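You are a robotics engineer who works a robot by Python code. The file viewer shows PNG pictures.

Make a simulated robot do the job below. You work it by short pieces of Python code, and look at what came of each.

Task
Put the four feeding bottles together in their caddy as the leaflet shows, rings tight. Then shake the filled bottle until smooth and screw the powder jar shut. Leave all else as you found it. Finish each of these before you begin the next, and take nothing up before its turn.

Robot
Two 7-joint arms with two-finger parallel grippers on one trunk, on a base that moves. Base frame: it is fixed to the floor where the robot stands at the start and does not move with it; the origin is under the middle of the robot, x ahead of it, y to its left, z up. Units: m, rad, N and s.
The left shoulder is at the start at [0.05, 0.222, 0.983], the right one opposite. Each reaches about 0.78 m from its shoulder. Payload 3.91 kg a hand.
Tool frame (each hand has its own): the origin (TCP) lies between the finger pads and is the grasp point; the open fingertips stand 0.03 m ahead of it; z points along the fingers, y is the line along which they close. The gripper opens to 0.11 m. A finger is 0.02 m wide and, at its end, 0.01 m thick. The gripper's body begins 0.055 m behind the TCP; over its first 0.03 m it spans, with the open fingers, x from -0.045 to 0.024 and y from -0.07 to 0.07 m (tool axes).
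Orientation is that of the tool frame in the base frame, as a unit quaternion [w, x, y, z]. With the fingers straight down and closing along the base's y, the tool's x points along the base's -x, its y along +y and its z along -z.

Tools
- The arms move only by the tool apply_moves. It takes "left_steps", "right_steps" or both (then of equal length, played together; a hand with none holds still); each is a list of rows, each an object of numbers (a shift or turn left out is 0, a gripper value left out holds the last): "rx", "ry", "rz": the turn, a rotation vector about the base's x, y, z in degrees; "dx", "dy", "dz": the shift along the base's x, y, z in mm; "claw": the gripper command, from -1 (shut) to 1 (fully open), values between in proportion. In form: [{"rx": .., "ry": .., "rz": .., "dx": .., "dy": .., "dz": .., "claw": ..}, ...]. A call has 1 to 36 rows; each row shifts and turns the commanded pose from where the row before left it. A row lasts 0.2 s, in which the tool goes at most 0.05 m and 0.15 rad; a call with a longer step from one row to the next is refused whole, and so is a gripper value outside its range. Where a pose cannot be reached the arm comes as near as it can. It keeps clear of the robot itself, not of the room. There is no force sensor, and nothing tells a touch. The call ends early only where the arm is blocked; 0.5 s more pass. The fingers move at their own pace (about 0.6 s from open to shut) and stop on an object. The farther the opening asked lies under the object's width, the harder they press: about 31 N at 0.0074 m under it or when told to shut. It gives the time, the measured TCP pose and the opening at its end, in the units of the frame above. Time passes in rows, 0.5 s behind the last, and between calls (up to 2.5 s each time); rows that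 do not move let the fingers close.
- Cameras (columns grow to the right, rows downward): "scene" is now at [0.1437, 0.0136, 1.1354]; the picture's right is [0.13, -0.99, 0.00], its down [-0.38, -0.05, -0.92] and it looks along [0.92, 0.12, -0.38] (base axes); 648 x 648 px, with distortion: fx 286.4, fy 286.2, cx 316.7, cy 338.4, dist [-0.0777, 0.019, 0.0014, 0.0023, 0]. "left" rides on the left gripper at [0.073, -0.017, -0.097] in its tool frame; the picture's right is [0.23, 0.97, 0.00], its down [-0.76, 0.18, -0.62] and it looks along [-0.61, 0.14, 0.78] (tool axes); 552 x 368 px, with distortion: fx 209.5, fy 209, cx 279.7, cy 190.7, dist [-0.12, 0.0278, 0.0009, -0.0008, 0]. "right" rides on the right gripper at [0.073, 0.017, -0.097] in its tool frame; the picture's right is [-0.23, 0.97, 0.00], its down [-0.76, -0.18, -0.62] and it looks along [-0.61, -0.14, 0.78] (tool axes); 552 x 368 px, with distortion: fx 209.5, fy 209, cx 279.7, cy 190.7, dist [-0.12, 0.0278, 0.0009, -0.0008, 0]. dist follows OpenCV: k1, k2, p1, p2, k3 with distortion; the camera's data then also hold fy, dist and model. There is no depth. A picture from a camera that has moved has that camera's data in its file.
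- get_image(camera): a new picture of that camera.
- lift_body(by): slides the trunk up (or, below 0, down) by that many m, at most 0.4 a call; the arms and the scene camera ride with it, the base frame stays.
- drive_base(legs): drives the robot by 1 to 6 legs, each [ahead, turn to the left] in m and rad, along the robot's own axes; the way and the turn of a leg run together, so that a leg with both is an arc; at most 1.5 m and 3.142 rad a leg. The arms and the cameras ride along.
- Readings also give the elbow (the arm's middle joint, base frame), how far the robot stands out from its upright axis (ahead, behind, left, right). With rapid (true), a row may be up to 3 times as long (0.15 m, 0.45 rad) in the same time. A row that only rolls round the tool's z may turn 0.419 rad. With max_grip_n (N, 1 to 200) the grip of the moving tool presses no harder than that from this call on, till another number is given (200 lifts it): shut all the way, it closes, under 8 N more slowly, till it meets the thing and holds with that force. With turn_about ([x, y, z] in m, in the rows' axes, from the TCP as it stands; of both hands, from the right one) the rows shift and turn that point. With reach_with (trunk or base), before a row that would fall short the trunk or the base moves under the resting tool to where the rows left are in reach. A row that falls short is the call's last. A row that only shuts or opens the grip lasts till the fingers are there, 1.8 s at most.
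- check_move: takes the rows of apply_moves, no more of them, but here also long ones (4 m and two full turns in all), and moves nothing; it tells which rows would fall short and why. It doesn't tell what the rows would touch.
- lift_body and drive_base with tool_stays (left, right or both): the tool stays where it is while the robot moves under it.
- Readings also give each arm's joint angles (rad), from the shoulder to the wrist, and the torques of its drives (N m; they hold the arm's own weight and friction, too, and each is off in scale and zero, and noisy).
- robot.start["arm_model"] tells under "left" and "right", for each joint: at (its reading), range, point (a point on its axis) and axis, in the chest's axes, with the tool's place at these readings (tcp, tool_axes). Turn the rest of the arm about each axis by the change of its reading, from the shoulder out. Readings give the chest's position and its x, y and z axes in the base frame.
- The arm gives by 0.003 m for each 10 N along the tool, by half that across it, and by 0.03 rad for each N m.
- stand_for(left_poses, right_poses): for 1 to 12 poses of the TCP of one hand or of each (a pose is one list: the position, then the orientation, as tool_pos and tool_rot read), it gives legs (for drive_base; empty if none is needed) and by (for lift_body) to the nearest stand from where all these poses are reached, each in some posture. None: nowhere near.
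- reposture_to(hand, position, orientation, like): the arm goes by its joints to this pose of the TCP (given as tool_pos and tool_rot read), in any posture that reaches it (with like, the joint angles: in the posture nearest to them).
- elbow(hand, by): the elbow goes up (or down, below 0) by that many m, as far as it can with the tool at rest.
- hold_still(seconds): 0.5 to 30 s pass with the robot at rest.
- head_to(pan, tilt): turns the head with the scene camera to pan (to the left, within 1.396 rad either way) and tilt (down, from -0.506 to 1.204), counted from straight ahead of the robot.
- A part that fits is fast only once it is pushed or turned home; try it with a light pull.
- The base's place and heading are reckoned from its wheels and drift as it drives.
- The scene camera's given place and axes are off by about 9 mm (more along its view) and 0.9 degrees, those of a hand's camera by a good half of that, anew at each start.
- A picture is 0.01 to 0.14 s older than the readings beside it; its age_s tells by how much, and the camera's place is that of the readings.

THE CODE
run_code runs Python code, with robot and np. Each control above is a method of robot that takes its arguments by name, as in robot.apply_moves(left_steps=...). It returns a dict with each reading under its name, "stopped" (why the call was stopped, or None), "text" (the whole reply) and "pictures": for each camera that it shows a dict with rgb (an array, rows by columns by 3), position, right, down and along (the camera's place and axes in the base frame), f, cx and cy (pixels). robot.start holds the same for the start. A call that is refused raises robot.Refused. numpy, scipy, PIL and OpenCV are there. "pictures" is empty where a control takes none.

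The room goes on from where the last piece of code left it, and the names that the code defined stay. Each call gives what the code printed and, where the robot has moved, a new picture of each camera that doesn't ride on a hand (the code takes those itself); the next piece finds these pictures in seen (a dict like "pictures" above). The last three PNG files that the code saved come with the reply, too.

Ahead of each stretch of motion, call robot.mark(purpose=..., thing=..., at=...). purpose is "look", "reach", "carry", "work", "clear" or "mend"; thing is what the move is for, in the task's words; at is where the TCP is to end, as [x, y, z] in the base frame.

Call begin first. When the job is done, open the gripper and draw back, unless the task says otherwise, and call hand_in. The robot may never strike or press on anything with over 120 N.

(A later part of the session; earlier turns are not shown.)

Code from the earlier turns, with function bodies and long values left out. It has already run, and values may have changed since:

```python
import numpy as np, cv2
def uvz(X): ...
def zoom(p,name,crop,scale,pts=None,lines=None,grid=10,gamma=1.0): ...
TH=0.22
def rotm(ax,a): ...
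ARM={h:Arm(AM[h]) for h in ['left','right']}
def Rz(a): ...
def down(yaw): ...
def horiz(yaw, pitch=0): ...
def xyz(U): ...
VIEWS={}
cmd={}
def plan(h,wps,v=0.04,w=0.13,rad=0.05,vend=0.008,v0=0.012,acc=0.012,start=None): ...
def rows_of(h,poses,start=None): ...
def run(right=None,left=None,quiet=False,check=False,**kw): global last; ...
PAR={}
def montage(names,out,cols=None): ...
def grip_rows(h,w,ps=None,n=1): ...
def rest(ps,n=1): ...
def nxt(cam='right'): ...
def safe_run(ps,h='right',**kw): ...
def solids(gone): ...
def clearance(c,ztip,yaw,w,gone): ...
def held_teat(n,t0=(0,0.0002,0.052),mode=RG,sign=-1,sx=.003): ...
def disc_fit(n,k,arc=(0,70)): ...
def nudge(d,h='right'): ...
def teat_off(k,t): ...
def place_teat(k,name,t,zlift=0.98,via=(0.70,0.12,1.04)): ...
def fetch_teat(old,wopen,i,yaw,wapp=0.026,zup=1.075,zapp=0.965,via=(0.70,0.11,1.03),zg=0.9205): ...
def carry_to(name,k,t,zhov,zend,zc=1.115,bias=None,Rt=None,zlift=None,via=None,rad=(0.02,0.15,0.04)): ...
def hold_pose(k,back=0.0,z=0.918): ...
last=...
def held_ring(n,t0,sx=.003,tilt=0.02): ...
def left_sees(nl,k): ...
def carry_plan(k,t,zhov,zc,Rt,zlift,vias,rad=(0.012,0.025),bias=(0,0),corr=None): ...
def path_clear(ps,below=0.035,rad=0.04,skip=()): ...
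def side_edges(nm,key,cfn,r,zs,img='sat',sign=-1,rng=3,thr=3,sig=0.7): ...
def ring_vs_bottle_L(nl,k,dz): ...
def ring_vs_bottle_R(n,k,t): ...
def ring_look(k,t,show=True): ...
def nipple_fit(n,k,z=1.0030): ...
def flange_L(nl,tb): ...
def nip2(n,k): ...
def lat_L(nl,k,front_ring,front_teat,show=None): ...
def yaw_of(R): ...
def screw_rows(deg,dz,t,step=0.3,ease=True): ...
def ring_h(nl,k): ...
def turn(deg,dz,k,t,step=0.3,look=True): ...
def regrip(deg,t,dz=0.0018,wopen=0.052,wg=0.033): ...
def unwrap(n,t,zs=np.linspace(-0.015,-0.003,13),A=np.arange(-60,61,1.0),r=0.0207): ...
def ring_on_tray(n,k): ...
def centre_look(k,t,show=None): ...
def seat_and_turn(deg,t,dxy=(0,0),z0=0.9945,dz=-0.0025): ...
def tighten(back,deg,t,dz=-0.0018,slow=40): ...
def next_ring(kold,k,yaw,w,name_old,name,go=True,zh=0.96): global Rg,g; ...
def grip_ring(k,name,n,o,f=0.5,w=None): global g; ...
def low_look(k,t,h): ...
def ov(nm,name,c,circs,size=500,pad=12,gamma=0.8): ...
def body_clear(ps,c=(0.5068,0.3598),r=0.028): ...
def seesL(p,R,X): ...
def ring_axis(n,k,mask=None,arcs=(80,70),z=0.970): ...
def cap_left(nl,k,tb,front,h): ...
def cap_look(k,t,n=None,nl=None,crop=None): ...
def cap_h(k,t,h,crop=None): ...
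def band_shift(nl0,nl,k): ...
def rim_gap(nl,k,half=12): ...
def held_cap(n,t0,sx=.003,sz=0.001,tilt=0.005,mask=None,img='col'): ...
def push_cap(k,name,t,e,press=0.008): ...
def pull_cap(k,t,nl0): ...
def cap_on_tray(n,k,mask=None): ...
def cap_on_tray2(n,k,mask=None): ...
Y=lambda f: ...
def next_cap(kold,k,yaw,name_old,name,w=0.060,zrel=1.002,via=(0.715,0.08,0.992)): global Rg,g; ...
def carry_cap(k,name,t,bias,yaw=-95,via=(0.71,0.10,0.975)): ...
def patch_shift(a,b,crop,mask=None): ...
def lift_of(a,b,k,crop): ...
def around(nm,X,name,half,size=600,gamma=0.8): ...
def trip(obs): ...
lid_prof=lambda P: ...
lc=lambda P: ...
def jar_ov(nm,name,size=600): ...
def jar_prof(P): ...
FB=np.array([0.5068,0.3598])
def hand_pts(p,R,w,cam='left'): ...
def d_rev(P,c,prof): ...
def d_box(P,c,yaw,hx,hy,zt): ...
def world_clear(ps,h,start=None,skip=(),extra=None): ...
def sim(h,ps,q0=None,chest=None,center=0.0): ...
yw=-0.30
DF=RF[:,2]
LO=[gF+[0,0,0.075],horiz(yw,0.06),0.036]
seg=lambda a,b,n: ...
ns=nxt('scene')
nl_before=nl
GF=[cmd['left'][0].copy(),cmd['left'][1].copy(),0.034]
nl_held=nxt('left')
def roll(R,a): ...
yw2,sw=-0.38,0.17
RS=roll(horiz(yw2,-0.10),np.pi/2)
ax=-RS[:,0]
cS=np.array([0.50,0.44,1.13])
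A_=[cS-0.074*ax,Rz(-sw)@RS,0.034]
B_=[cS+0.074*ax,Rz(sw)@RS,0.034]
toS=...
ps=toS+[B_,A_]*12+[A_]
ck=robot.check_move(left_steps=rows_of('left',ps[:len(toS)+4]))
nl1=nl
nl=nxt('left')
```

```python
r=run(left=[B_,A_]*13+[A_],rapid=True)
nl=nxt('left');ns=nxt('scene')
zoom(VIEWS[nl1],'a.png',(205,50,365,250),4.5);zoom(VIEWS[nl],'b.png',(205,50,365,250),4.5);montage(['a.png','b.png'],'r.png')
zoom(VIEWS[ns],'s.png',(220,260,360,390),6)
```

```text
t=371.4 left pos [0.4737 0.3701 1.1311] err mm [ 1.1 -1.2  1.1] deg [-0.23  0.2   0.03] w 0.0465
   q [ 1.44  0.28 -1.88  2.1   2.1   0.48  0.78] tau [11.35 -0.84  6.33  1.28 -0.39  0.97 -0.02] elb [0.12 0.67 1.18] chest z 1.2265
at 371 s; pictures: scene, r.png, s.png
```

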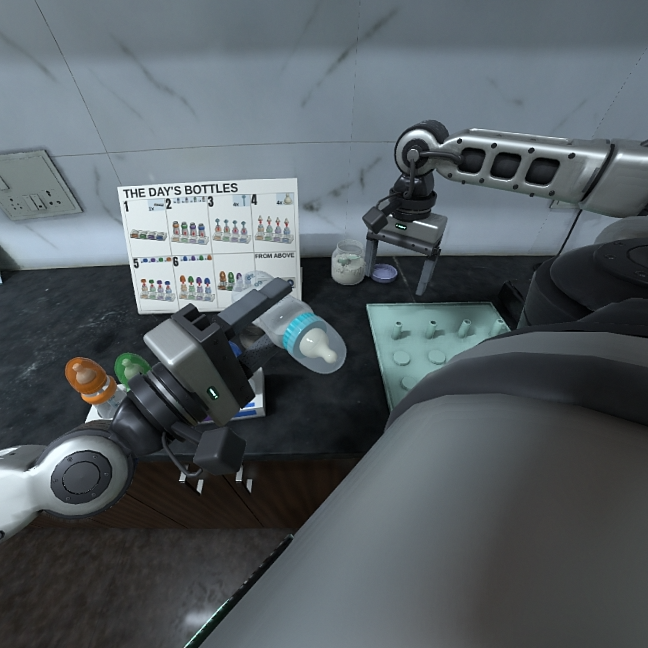

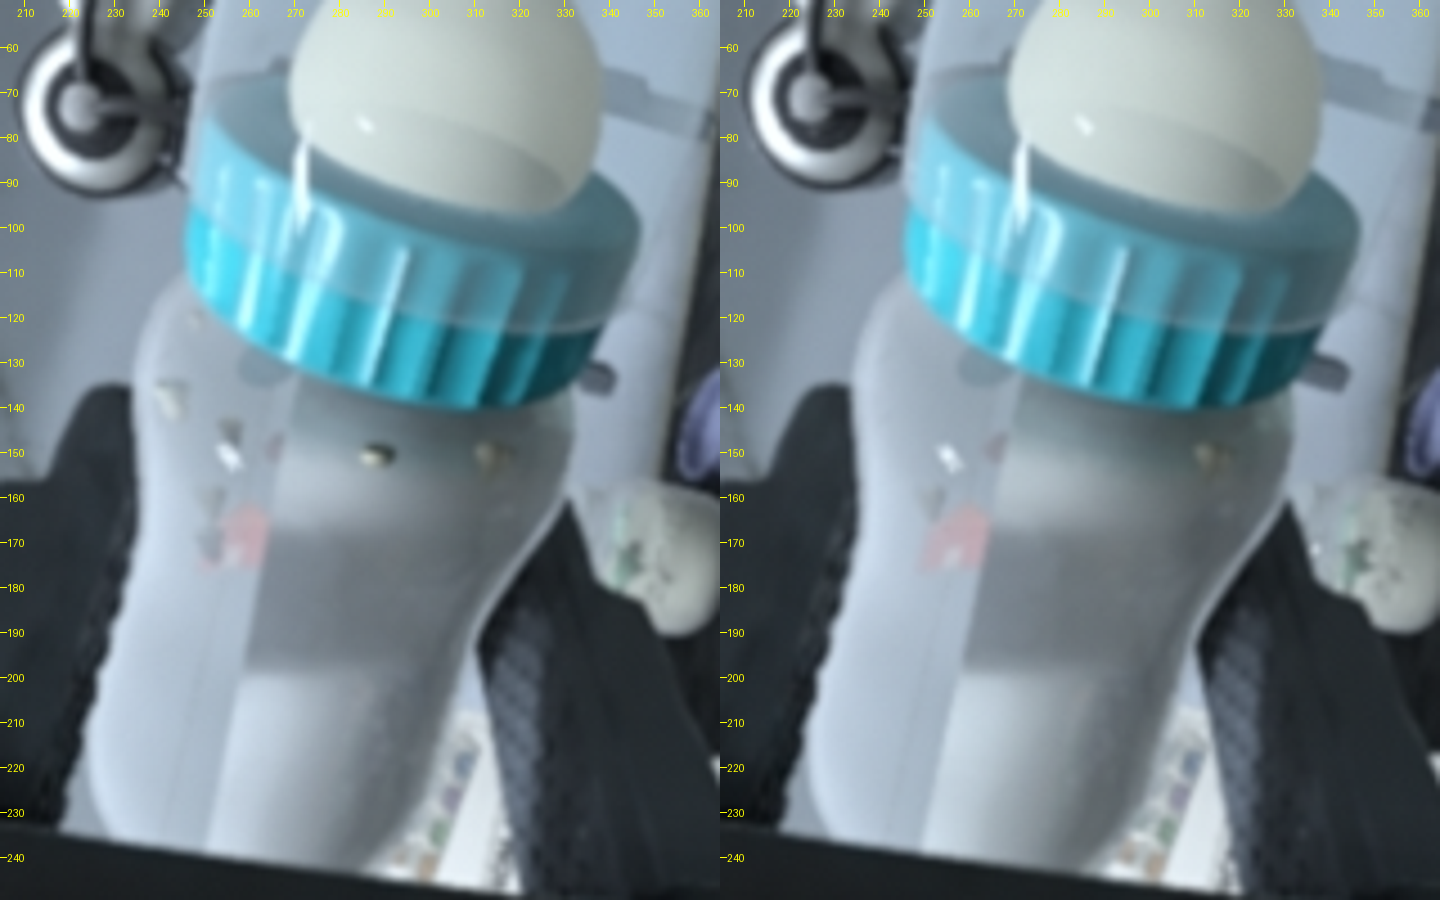

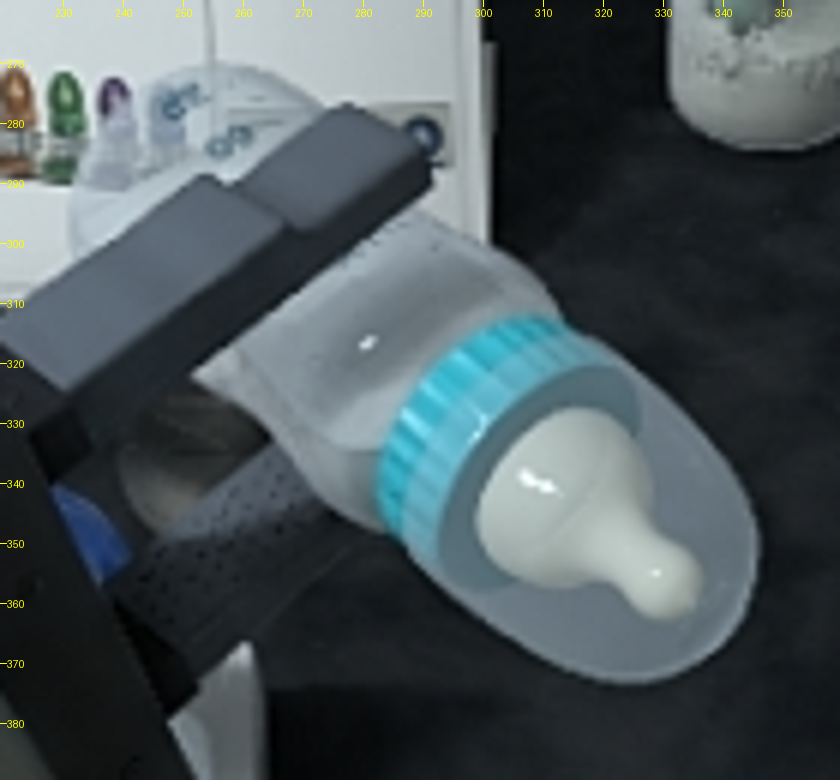

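```python
nl1=nl;r=run(left=[B_,A_]*13+[A_],rapid=True)
nl=nxt('left');ns=nxt('scene')
zoom(VIEWS[nl1],'a.png',(205,90,365,250),5.5);zoom(VIEWS[nl],'b.png',(205,90,365,250),5.5);montage(['a.png','b.png'],'r.png')
zoom(VIEWS[ns],'s.png',(220,260,360,390),6)
```

```text
t=377.3 left pos [0.4801 0.3717 1.1339] err mm [7.5 0.4 3.9] deg [0.2  0.26 0.09] w 0.0465
   q [ 1.46  0.27 -1.88  2.07  2.1   0.47  0.8 ] tau [11.95 -0.32  6.71  1.4  -0.34  0.96  0.01] elb [0.12 0.67 1.19] chest z 1.2272
at 378 s; pictures: scene, r.png, s.png
```

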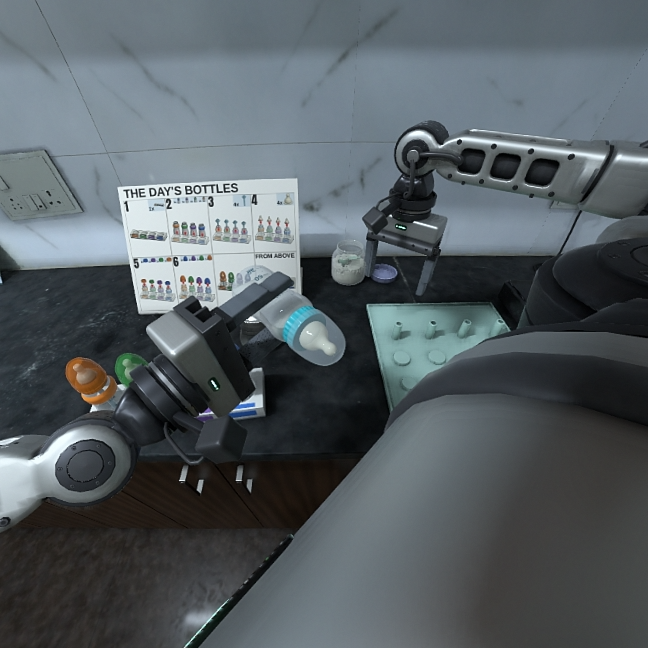

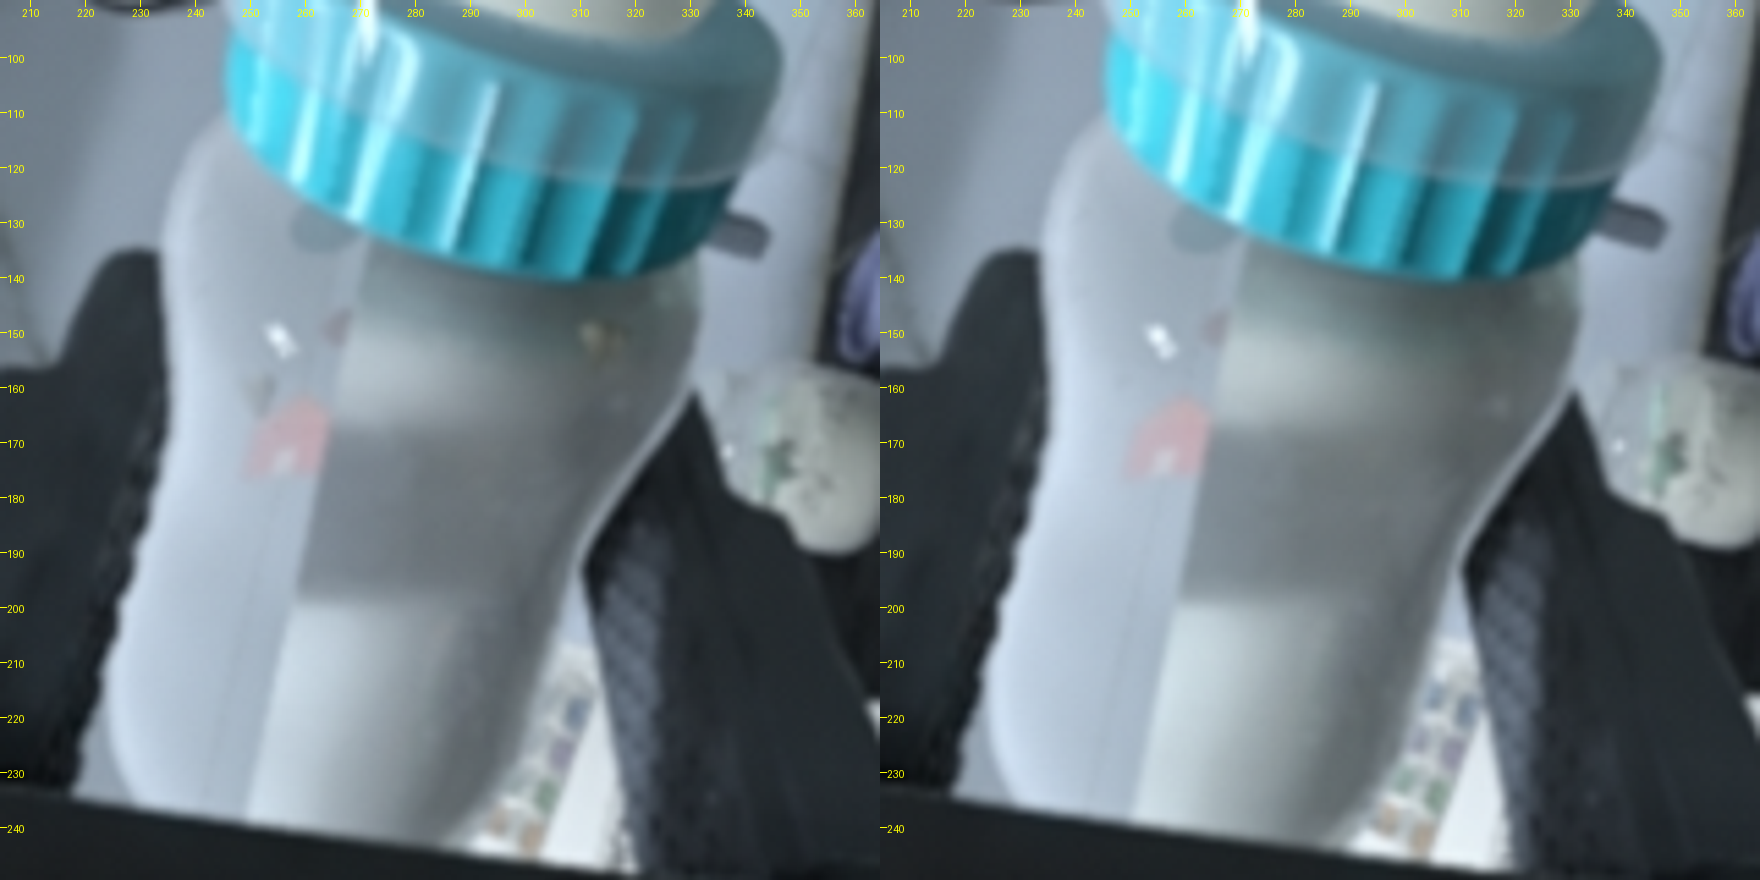

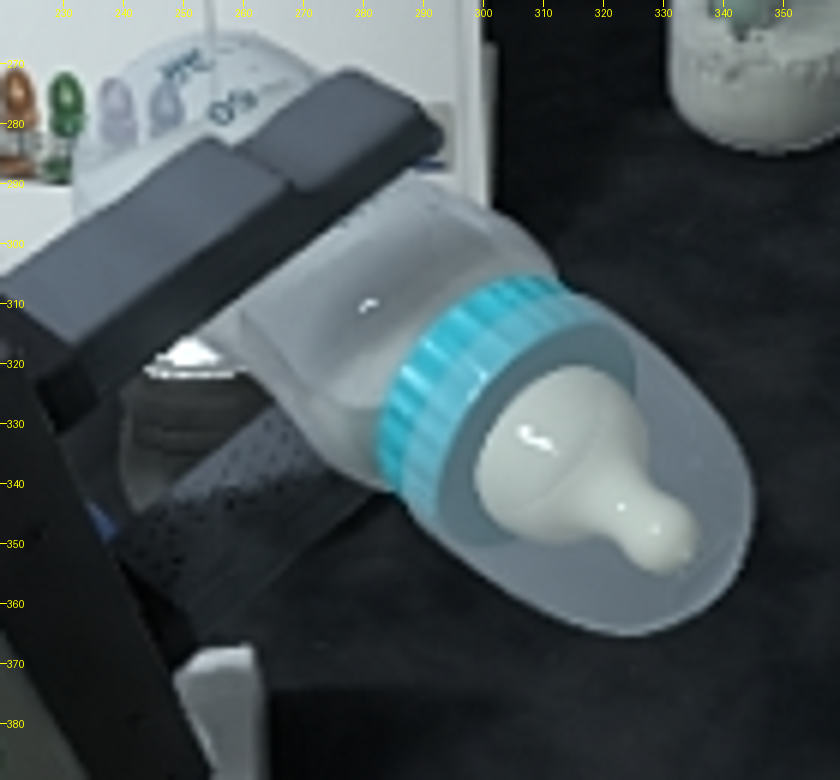

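```python
r=run(left=[B_,A_]*7+[A_],rapid=True,quiet=True)
HOV=GF[0]+[0,0,0.022]
back=plan('left',[(LO[0]+[0,0,0.07],roll(horiz(yw,-0.03),0.45)),(LO[0]+[0,0,-0.005],horiz(yw,0.08)),(HOV,GF[1])],v=0.04,w=0.14,rad=[0.04,0.02],vend=0.005)
print(len(back),world_clear(back,'left',skip=('filled',)))
robot.mark(purpose="carry",thing="filled bottle",at=[float(v) for v in GF[0]])
r=safe_run(back,'left')
nl=nxt('left');ns=nxt('scene')
zoom(VIEWS[nl_held],'a.png',(205,0,385,250),4.5);zoom(VIEWS[nl],'b.png',(205,0,385,250),4.5);montage(['a.png','b.png'],'r.png')
zoom(VIEWS[ns],'s.png',(260,330,340,440),8)
```

```text
17 {'counter': 32, 'caddy': 35, 'BB': 46, 'BP': 79, 'BG': 138, 'steel': 142}
t=384.8 left pos [0.494  0.3632 0.9339] err mm [-1.4 -0.1 -1.5] deg [-0.05  0.02  0.08] w 0.0465
   q [ 0.7   0.22 -1.68  1.75  2.33  0.35  1.53] tau [ 9.07 -3.89  4.78  4.91 -0.52 -0.09  0.01] elb [0.08 0.58 1.  ] chest z 1.2279
at 385 s; pictures: scene, r.png, s.png
```

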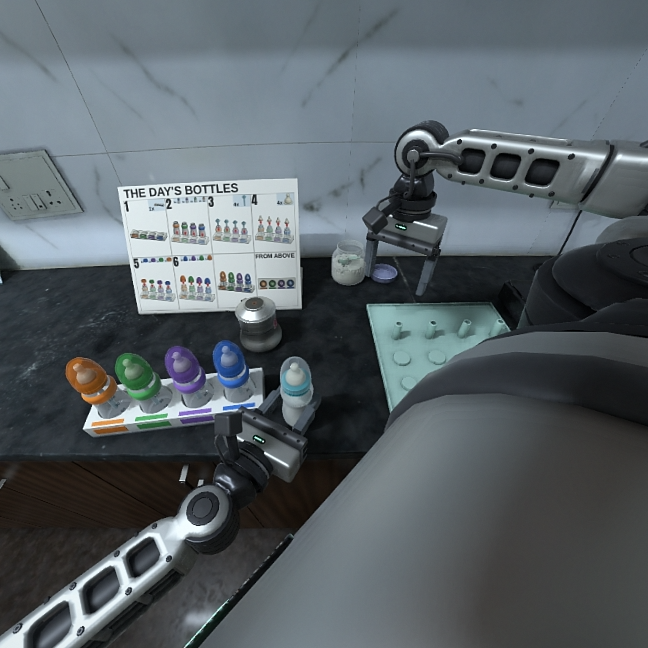

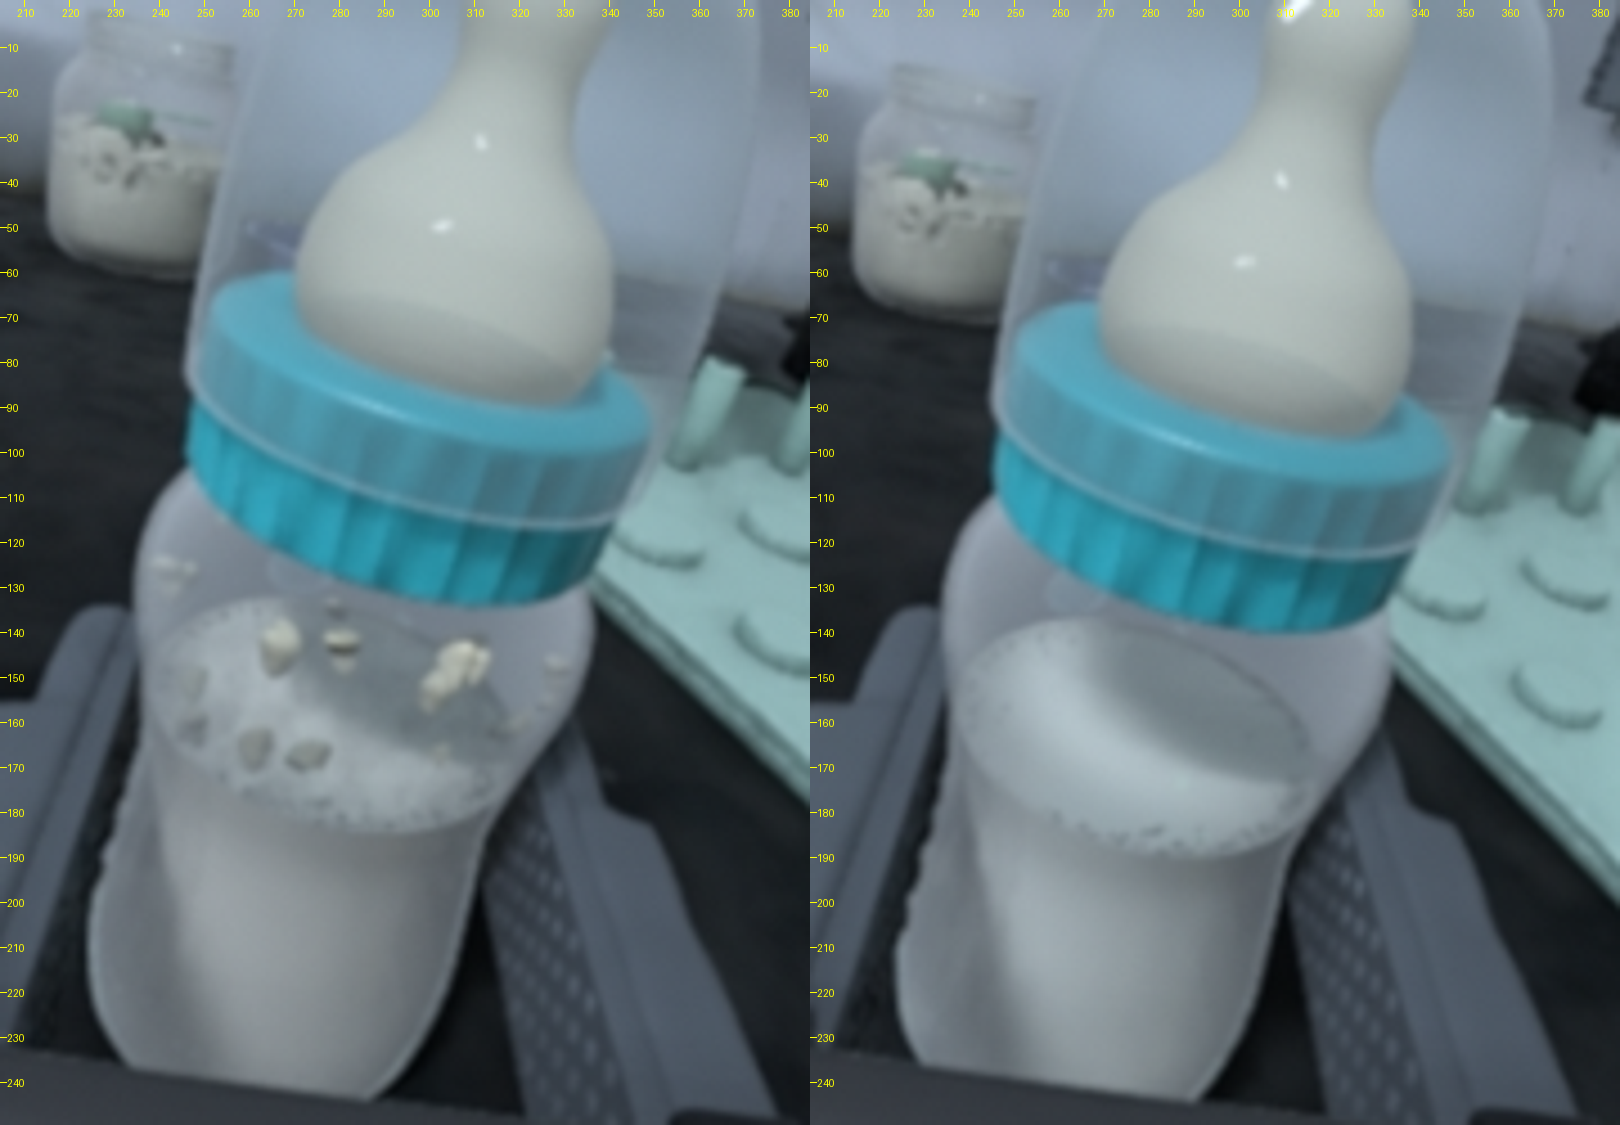

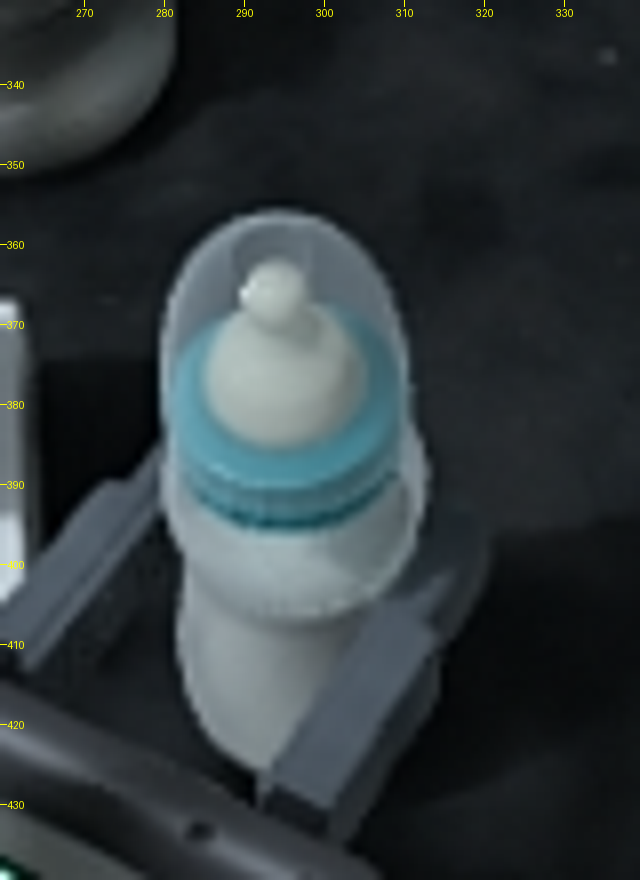

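```python
ps=rest(plan('left',[(GF[0]+[0,0,0.0018],GF[1])],v=0.01,vend=0.003),1)
r=run(left=ps)
nl2=nxt('left')
robot.mark(purpose="clear",thing="filled bottle",at=[float(v) for v in GF[0]-0.075*DF])
r=run(left=grip_rows('left',0.080))
nl=nxt('left');ns=nxt('scene')
for i,q in enumerate([nl_before,nl2,nl]): zoom(VIEWS[q],f'a{i}.png',(205,0,385,250),3.5)
montage(['a0.png','a1.png','a2.png'],'r.png')
```

```text
t=385.7 left pos [0.4949 0.3636 0.9173] err mm [-0.5  0.3  2.1] deg [ 0.01 -0.24  0.33] w 0.0465
   q [ 0.61  0.22 -1.62  1.69  2.21  0.27  1.56] tau [ 7.77 -3.54  3.59  4.11 -0.28 -0.22  0.06] elb [0.07 0.56 0.99] chest z 1.228
t=386.5 left pos [0.4971 0.3644 0.9135] err mm [ 1.7  1.1 -1.7] deg [-0.1  -0.3   0.08] w 0.0801
   q [ 0.6   0.22 -1.61  1.68  2.2   0.26  1.57] tau [ 8.87 -4.04  3.71  5.2  -0.24  0.04 -0.01] elb [0.07 0.56 0.98] chest z 1.2279
at 386 s; pictures: scene, r.png
```

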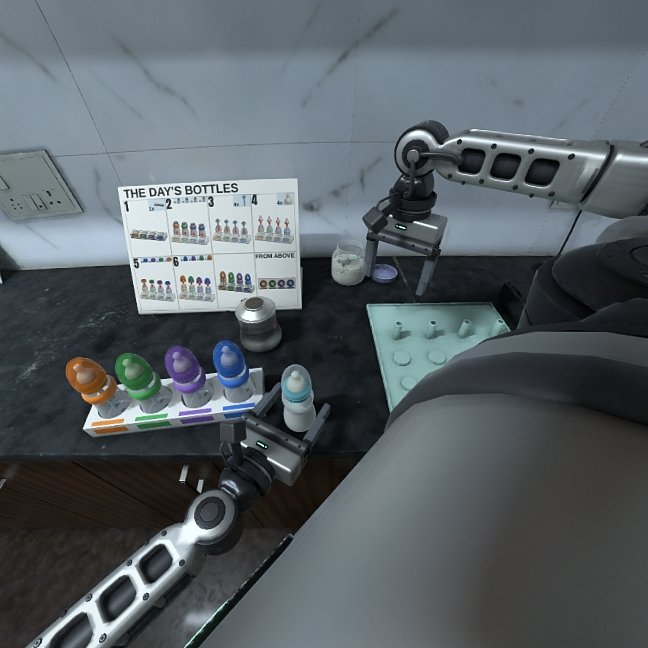

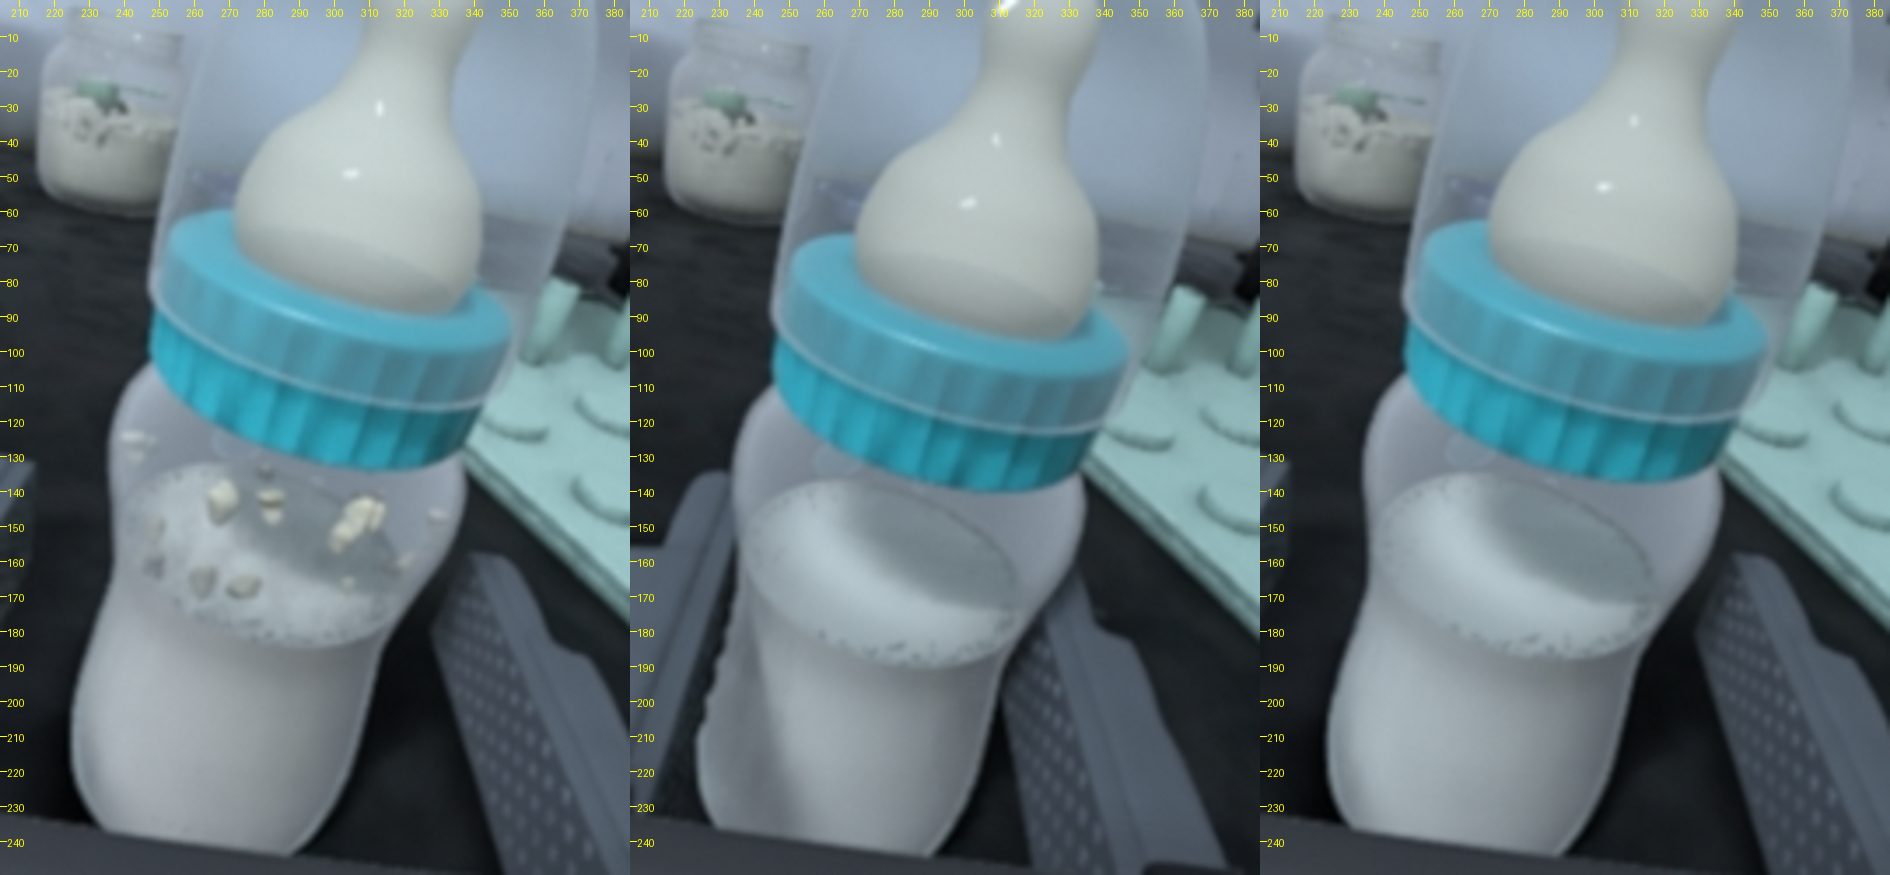

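```python
zoom(VIEWS['sC'],'a.png',(0,0,648,400),2.2,grid=40,gamma=0.8)
nr=nxt();zoom(VIEWS[nr],'b.png',(0,0,552,368),2.2,grid=40,gamma=0.7)
print([k for k in PAR if not k.startswith('v_')])
```

```text
['c_scene', 'c_left', 'c_right', 'st_0', 'D1', 'D2', 'D3', 'botB', 'botG', 'botO', 'botP', 'cBLt', 'cBRt', 'cFLt', 'cFRt', 'd1', 'd2', 'd3', 'fillT', 'hB', 'hG', 'hO', 'hP', 'jar', 'lfBL', 'lfBR', 'lfTR', 'ringB', 'ringG', 'ringO', 'ringP', 'steelT', 'teat1', 'teat2', 'teat3', 'teat4', 'trayBL', 'trayFL', 'trayFR', 'vent1', 'vent2', 'vent3', 'vent4', 'g_tip', 'g_scr', 'g_led', 'cad', 'bG', 'bB', 'bO', 'bP', 'sh_bot', 'hb', 'zc', 'sh_base', 'o', 'V1', 'V2', 'V3', 'V4', 'sh_vent', 'BO', 'BG', 'BP', 'BB', 'tb', 'T1', 'T2', 'T3', 'T4', 'sh_teat', 'RO', 'RG', 'RP', 'RB', 'sh_ring', 'CO', 'CB', 'CG', 'CP', 'sh_cap', 'tv', 'rl', 'np', 'fl', 'lr', 'lf', 'cl', 'dr', 'lid', 'sh_lid', 'jr', 'sh_jar']
at 386 s; pictures: a.png, b.png
```

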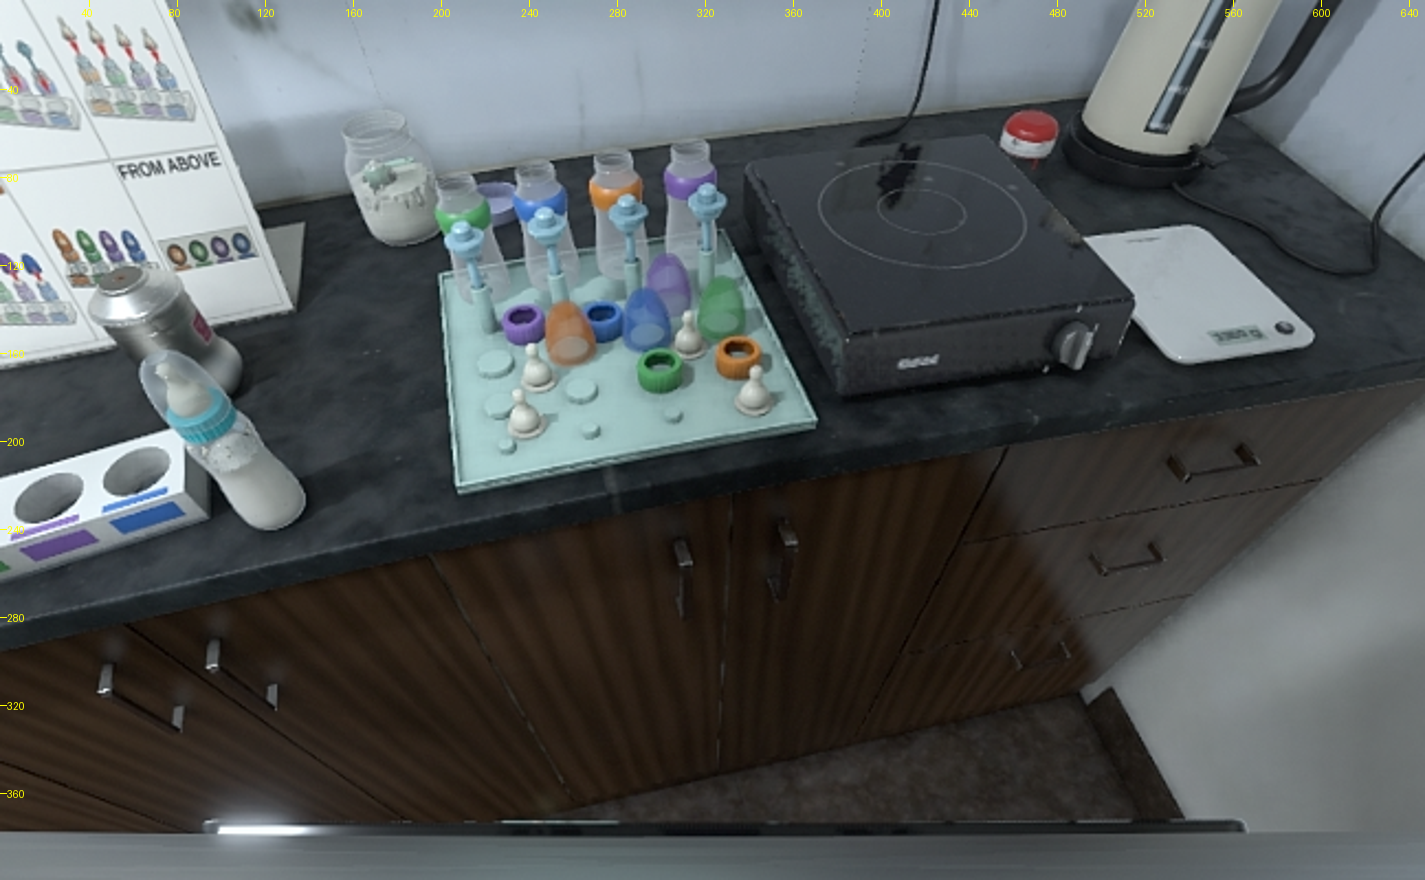

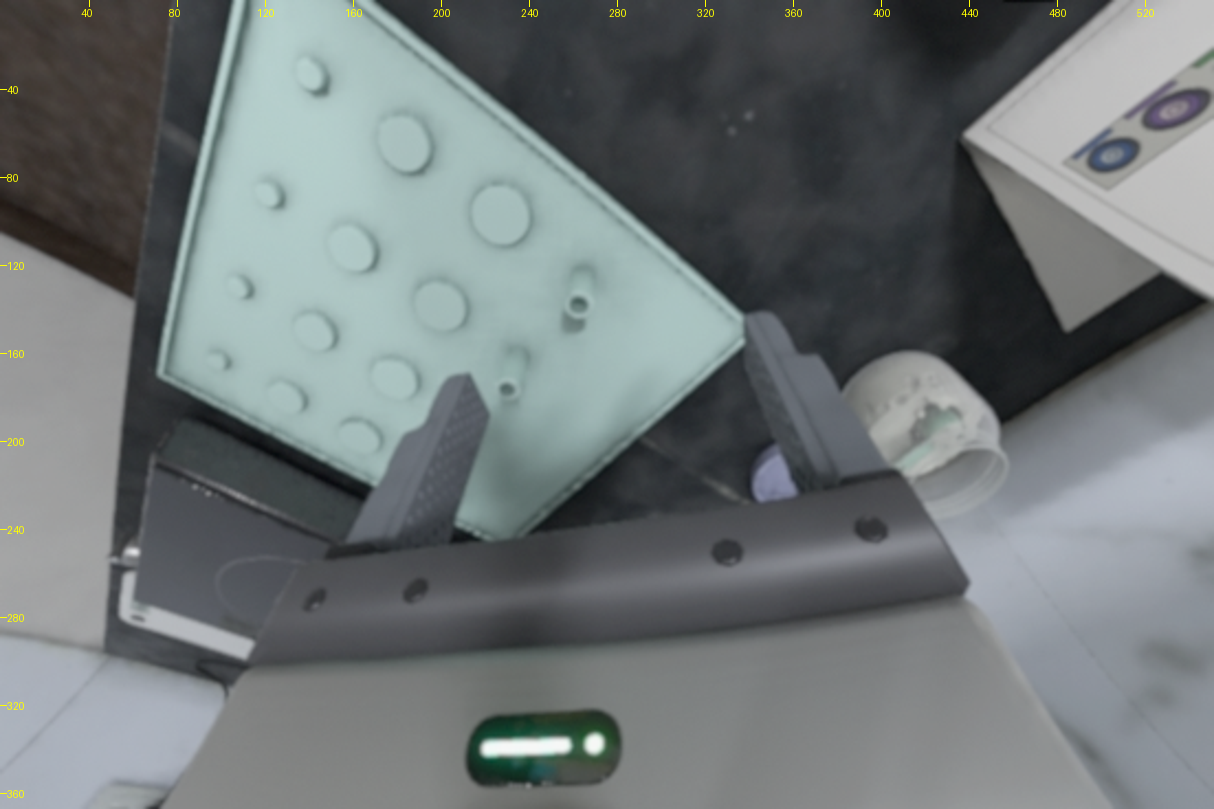

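```python
for kx in['trayBL','trayFL','trayFR','lfBL','lfBR','lfTR','steelT']: print(kx,uvz(PAR[kx]).round(3))
print('filled',uvz(np.r_[FB,0]).round(3))
ZC=0.8645;LH=0.014;LR=0.039
LID=np.r_[PAR['lid'][:2],ZC];JAR=np.r_[PAR['jr'][:2],ZC]
def hz(hc,pitch): return horiz(np.radians(hc)+TH,np.radians(pitch))
def dirc(hc): a=np.radians(hc)+TH;return np.array([np.cos(a),np.sin(a),0])
def design(hl=42,th=45,hm=35,HO=(0.68,0.17,1.12),WS=(0.675,0.15),hj=5,hw=55,pj=8,yend=None):
    D={};Rl=hz(hl,th);m=dirc(hl);tip=LID+[0,0,0.002]       # lowest finger corner under the lid's centre line
    g=tip-Rl@np.array([-0.010,0,0.030]);D['gl']=(g,Rl)
    cl=LID+[0,0,LH/2];tl=Rl.T@(cl-g);al=Rl.T@np.array([0,0,1.]);D['tl'],D['al']=tl,al
    Rh=Rz(np.radians(hm-hl))@rotm(m,np.pi/2)@Rl;ch=xyz(HO);D['rh']=(ch-Rh@tl,Rh);a=Rh@al;D['a']=a
    RL=np.stack([np.array([0,0,1.]),np.cross(a,[0,0,1.]),a],1);D['lh']=(ch+a*(LH/2-0.001-0.03),RL)
    Rj=hz(hj,pj);D['gj']=(JAR+[0,0,0.049]-0.010*Rj[:,2],Rj);Rw=hz(hw,pj);W=xyz([WS[0],WS[1],ZC]);D['W']=W;D['gw']=(W+[0,0,0.049]-0.010*Rw[:,2],Rw)
    return D
def seqs(D,Rstart,Lstart,ys):
    gl,Rl=D['gl'];rh,Rh=D['rh'];gj,Rj=D['gj'];gw,Rw=D['gw'];lh,RL=D['lh'];W=D['W']
    S={}
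    S['r_lid']=plan('right',[(gl+[0,0,0.075]-0.02*Rl[:,2],Rl,0.094),(gl,Rl,0.094)],v=0.045,rad=0.03,start=Rstart)
    S['r_ho']=plan('right',[(gl+[0,0,0.10]-0.02*Rl[:,2],Rl,0.078),(rh,Rh,0.078)],v=0.045,rad=0.04,start=S['r_lid'][-1])
    S['l_ho']=plan('left',[(lh-0.06*RL[:,2],RL,0.096),(lh,RL,0.096)],v=0.04,rad=0.02,start=Lstart)
    S['r_jar']=plan('right',[(rh-0.06*Rh[:,2],Rh,0.11),(gj-0.10*Rj[:,2]+[0,0,0.06],Rj,0.11),(gj-0.075*Rj[:,2],Rj,0.11),(gj,Rj,0.11)],v=0.045,rad=[0.03,0.04,0.03],start=S['r_ho'][-1])
    S['r_ws']=plan('right',[(gj+[0,0,0.03]-0.01*Rj[:,2],Rj,0.094),(gw+[0,0,0.03],Rw,0.094),(gw,Rw,0.094)],v=0.04,rad=0.02,start=S['r_jar'][-1])
    y0=yaw_of_h=np.arctan2(RL[1,2],RL[0,2])
    S['l_top']=plan('left',[(W+[0,0,0.22],down(y0+0.5*(ys-y0)),0.078),(W+[0,0,0.17],down(ys),0.078),(W+[0,0,0.113],down(ys),0.078)],v=0.045,rad=0.04,start=S['l_ho'][-1])
    p=S['l_top'][-1][0];S['l_screw']=[[p,down(ys-a),0.078] for a in np.arange(0.3,5.5,0.3)]
    return S
BC=np.array([0.1698,0.2322,0])
def moved(p,R,dlt,dz): return BC+Rz(dlt)@(p-BC)+[0,0,dz],Rz(dlt)@R
def report(S,dlt,dz,qL,qR,center=0.02):
    ch=(np.r_[BC[:2],1.228+dz],Rz(0.976+dlt));q={'l':qL,'r':qR}
    for kx in['r_lid','r_ho','l_ho','r_jar','r_ws','l_top','l_screw']:
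        h='left' if kx[0]=='l' else 'right';Q,E,El=sim(h,S[kx],q[kx[0]],ch,center);q[kx[0]]=Q[-1]
        mg=np.minimum(Q-ARM[h].rng[:,0],ARM[h].rng[:,1]-Q).min(0)
        print(f'{kx:8s}',len(Q),'end',Q[-1].round(2),'margin',mg.round(2),'err',E.max().round(4),'elbow',uvz(El[-1]).round(2),'minz',El[:,2].min().round(2))
Lw=[np.array([0.42,0.52,1.12]),horiz(-0.15,0.0),0.096]
Lback=plan('left',[(GF[0]-0.072*DF+[0,0,0.01],GF[1],0.080),(GF[0]-0.08*DF+[-0.0,0.02,0.12],horiz(-0.25,0.0),0.096),tuple(Lw)],v=0.04,rad=[0.02,0.06])
QL,E,El=sim('left',Lback,center=0.02);print(QL[-1].round(2),world_clear(Lback,'left'))
for dlt,dz in[(-0.34,-0.06),(-0.25,-0.06),(-0.45,-0.08)]:
    D=design(hm=np.degrees(0.756+dlt)+10);Rs=list(moved(*cmd['right'][:2],dlt,dz))+[0.092];Ls=list(moved(*Lw[:2],dlt,dz))+[0.096]
    S=seqs(D,Rs,Ls,np.radians(35)+TH);print('--',dlt,dz,'R start',uvz(Rs[0]).round(2),'L start',uvz(Ls[0]).round(2));report(S,dlt,dz,QL[-1],last['right_joint angles'])
```

```text
trayBL [0.876 0.074 0.87 ]
trayFL [0.542 0.079 0.868]
trayFR [ 0.536 -0.244  0.871]
lfBL [0.793 0.578 0.933]
lfBR [0.873 0.237 0.866]
lfTR [1.024 0.236 1.125]
steelT [0.777 0.327 0.967]
filled [0.573 0.241 0.   ]
[ 1.23  0.75 -1.65  2.26  2.58  0.41  1.76] {'caddy': 11, 'counter': 12, 'filled': 15, 'BB': 38, 'BP': 70, 'BG': 100}
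-- -0.34 -0.06 R start [ 0.69 -0.11  0.99] L start [0.58 0.3  1.06]
r_lid    19 end [ 1.18  0.79 -1.18  0.46 -1.14  0.83 -1.  ] margin [1.6  0.85 1.22 0.43 1.34 0.44 1.54] err 0.0 elbow [ 0.62 -0.09  1.09] minz 1.09
r_ho     19 end [ 1.05  1.65 -1.26  2.2   0.34  0.44 -0.46] margin [1.61 0.91 1.29 0.31 1.56 1.03 2.06] err 0.0 elbow [ 0.47 -0.27  1.18] minz 1.09
l_ho     8 end [ 1.48  0.3  -1.63  1.79  2.46  0.13  2.15] margin [1.48 0.7  0.9  0.28 0.27 1.62 0.85] err 0.0 elbow [0.41 0.59 1.14] minz 1.1
r_jar    24 end [-1.15  2.57  0.28  1.27 -0.07 -0.98 -0.3 ] margin [0.   0.   1.26 0.31 2.5  0.81 2.38] err 0.1973 elbow [ 0.63 -0.04  1.25] minz 1.18
r_ws     14 end [-1.15  2.35  0.02  2.18 -1.18 -1.34 -0.46] margin [0.   0.   2.27 0.29 1.65 0.67 2.51] err 0.1778 elbow [ 0.62 -0.11  1.23] minz 1.22
l_top    32 end [ 1.58 -0.4  -1.58  0.73  1.58 -1.56  1.46] margin [1.11 0.   0.94 0.57 0.44 0.34 0.84] err 0.0902 elbow [0.47 0.4  1.17] minz 1.11
l_screw  18 end [ 1.57 -0.4  -1.57  0.73  1.57 -1.57 -3.  ] margin [1.39 0.   0.99 0.69 1.29 0.44 0.  ] err 0.2271 elbow [0.47 0.4  1.17] minz 1.17
-- -0.25 -0.06 R start [ 0.71 -0.07  0.99] L start [0.57 0.33 1.06]
r_lid    19 end [ 1.11  1.01 -1.23  0.67 -1.06  0.76 -0.93] margin [1.6  0.84 1.21 0.56 1.34 0.44 1.54] err 0.0 elbow [ 0.62 -0.11  1.1 ] minz 1.1
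r_ho     19 end [ 1.2   1.78 -1.43  2.18  0.28  0.59 -0.41] margin [1.64 0.79 1.13 0.34 1.61 1.04 2.11] err 0.0 elbow [ 0.48 -0.26  1.19] minz 1.1
l_ho     9 end [ 1.54  0.18 -1.7   1.77  2.53  0.24  2.14] margin [1.42 0.58 0.87 0.27 0.23 1.6  0.86] err 0.0 elbow [0.4  0.58 1.16] minz 1.1
r_jar    24 end [-1.15  2.57  0.16  1.31 -0.05 -1.   -0.22] margin [0.   0.   1.11 0.34 2.58 0.77 2.13] err 0.1582 elbow [ 0.65 -0.    1.25] minz 1.19
r_ws     14 end [-1.15  2.08  0.01  2.21 -1.28 -1.23 -0.53] margin [0.   0.   2.4  0.25 1.56 0.78 2.45] err 0.1374 elbow [ 0.62 -0.14  1.21] minz 1.2
l_top    32 end [ 1.57 -0.4  -1.58  0.67  1.58 -1.57  1.41] margin [1.09 0.   0.87 0.5  0.37 0.34 0.84] err 0.1477 elbow [0.45 0.42 1.17] minz 1.12
l_screw  18 end [ 1.57 -0.4  -1.57  0.67  1.57 -1.57 -3.  ] margin [1.4  0.   0.99 0.63 1.29 0.44 0.  ] err 0.2779 elbow [0.45 0.42 1.17] minz 1.17
-- -0.45 -0.08 R start [ 0.65 -0.16  0.97] L start [0.59 0.26 1.04]
r_lid    18 end [ 1.29  0.55 -1.13  0.23 -1.23  0.9  -1.06] margin [1.58 0.85 1.22 0.11 1.34 0.44 1.54] err 0.006 elbow [ 0.62 -0.06  1.08] minz 1.08
r_ho     19 end [ 0.8   1.48 -0.88  2.23 -0.02  0.23 -0.08] margin [1.54 0.92 1.33 0.1  1.5  0.97 1.9 ] err 0.002 elbow [ 0.46 -0.28  1.13] minz 1.09
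l_ho     8 end [ 1.47  0.44 -1.54  1.83  2.41 -0.02  2.21] margin [1.5  0.84 0.91 0.28 0.28 1.64 0.8 ] err 0.0 elbow [0.43 0.6  1.12] minz 1.08
r_jar    23 end [-1.15  2.57  0.43  1.23 -0.08 -0.92 -0.42] margin [0.   0.   1.73 0.26 2.45 0.87 2.32] err 0.226 elbow [ 0.61 -0.08  1.23] minz 1.14
r_ws     14 end [-1.15  2.49  0.08  2.17 -1.12 -1.28 -0.41] margin [0.   0.   2.1  0.3  1.7  0.73 2.5 ] err 0.2082 elbow [ 0.6  -0.11  1.23] minz 1.21
l_top    32 end [ 1.68 -0.39 -1.67  0.87  1.74 -1.53  1.56] margin [1.09 0.   0.89 0.7  0.49 0.3  0.79] err 0.0068 elbow [0.49 0.37 1.18] minz 1.09
l_screw  18 end [ 1.6  -0.38 -1.53  0.88  1.57 -1.61 -3.  ] margin [1.29 0.01 0.91 0.84 1.14 0.4  0.  ] err 0.1661 elbow [0.49 0.37 1.16] minz 1.16
at 386 s; pictures: none, as the robot has not moved
```

```python
def emu(h,poses,dlt,dz,pre=()):
    """check poses meant for the stance after a turn dlt and trunk shift dz"""
    P=list(pre)+[list(moved(p,R,-dlt,-dz))+[w] for p,R,w in poses]
    return robot.check_move(**{h+'_steps':rows_of(h,P)})['text']
def thin(ps,n): 
    idx=np.unique(np.linspace(0,len(ps)-1,n+1).round().astype(int)[1:]);return [ps[i] for i in idx]
for dlt,dz in[(-0.46,-0.09),(-0.50,-0.10)]:
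    phi=np.degrees(0.756+dlt)
    D=design(hl=38,th=36,hm=phi+10,HO=(0.76,0.21,1.10),WS=(0.675,0.165),hj=8,hw=50)
    Rs=list(moved(*cmd['right'][:2],dlt,dz))+[0.092];Ls=list(moved(*Lw[:2],dlt,dz))+[0.096]
    S=seqs(D,Rs,Ls,np.radians(100)+TH);print('--',dlt,dz,'R start',uvz(Rs[0]).round(2),'L start',uvz(Ls[0]).round(2));report(S,dlt,dz,QL[-1],last['right_joint angles'])
    print('R',emu('right',thin(S['r_lid'],6)+thin(S['r_ho'],8)+thin(S['r_jar'],10)+thin(S['r_ws'],6),dlt,dz))
    print('L',emu('left',thin(S['l_ho'],3)+thin(S['l_top'],12)+thin(S['l_screw'],8),dlt,dz,pre=thin(Lback,5)))
```

```text
-- -0.46 -0.09 R start [ 0.65 -0.17  0.96] L start [0.59 0.26 1.03]
r_lid    19 end [ 1.18  0.7  -1.14  0.55 -1.14  0.69 -0.96] margin [1.6  0.85 1.22 0.52 1.34 0.44 1.54] err 0.0 elbow [ 0.6  -0.11  1.06] minz 1.06
r_ho     19 end [ 1.26  1.22 -1.34  2.04 -0.84 -0.01  0.72] margin [1.6  1.14 1.23 0.47 1.55 1.22 2.09] err 0.0 elbow [ 0.52 -0.23  1.1 ] minz 1.06
l_ho     9 end [ 1.22  0.33 -1.18  1.45  2.29 -0.44  2.09] margin [1.67 0.73 0.92 0.29 0.3  1.56 0.91] err 0.0 elbow [0.44 0.57 1.05] minz 1.05
r_jar    22 end [ 1.36  0.58 -1.94  1.01 -0.35 -0.66 -0.92] margin [0.66 0.98 0.02 0.4  1.77 0.99 1.99] err 0.0 elbow [ 0.61 -0.08  1.08] minz 1.08
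r_ws     14 end [ 1.    1.23 -1.76  2.23 -1.01 -0.63 -1.03] margin [1.56 1.01 0.66 0.24 1.85 1.27 1.89] err 0.0 elbow [ 0.5  -0.24  1.07] minz 1.07
l_top    33 end [ 1.74 -0.32 -1.71  0.95  1.81 -1.51  2.7 ] margin [1.08 0.04 0.85 0.73 0.6  0.29 0.3 ] err 0.0 elbow [0.49 0.39 1.18] minz 1.05
l_screw  18 end [ 1.66 -0.31 -1.59  0.95  1.66 -1.59 -2.69] margin [1.24 0.08 0.87 0.92 1.07 0.42 0.32] err 0.0 elbow [0.5  0.39 1.16] minz 1.16
R every row is in reach
L every row is in reach
-- -0.5 -0.1 R start [ 0.63 -0.18  0.95] L start [0.59 0.24 1.02]
r_lid    19 end [ 1.23  0.61 -1.12  0.46 -1.16  0.73 -0.99] margin [1.6  0.85 1.22 0.43 1.34 0.44 1.54] err 0.0 elbow [ 0.59 -0.1   1.05] minz 1.05
r_ho     19 end [ 1.65  1.16 -1.76  2.04 -1.   -0.14  0.98] margin [1.32 1.05 0.81 0.47 1.53 1.2  1.98] err 0.0 elbow [ 0.52 -0.23  1.13] minz 1.06
l_ho     9 end [ 1.22  0.38 -1.15  1.46  2.3  -0.48  2.1 ] margin [1.67 0.78 0.92 0.29 0.3  1.51 0.9 ] err 0.0 elbow [0.45 0.57 1.04] minz 1.04
r_jar    22 end [ 0.84 -0.23  0.66  0.98 -2.82  0.32 -0.96] margin [1.36 0.   0.85 0.38 0.   1.13 1.22] err 0.1064 elbow [0.53 0.1  0.94] minz 0.87
r_ws     14 end [-0.21  0.12  0.06  2.23 -2.15  0.82 -0.75] margin [0.94 0.01 1.69 0.24 0.   1.05 1.88] err 0.0061 elbow [ 0.29 -0.06  0.84] minz 0.83
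l_top    34 end [ 1.77 -0.26 -1.73  1.01  1.85 -1.5   2.73] margin [1.06 0.1  0.84 0.79 0.59 0.28 0.27] err 0.0 elbow [0.5  0.39 1.18] minz 1.04
l_screw  18 end [ 1.68 -0.25 -1.58  1.01  1.68 -1.59 -2.65] margin [1.21 0.14 0.86 0.98 1.04 0.41 0.35] err 0.0 elbow [0.5  0.4  1.16] minz 1.16
R every row is in reach
L every row is in reach
at 386 s; pictures: scene
```

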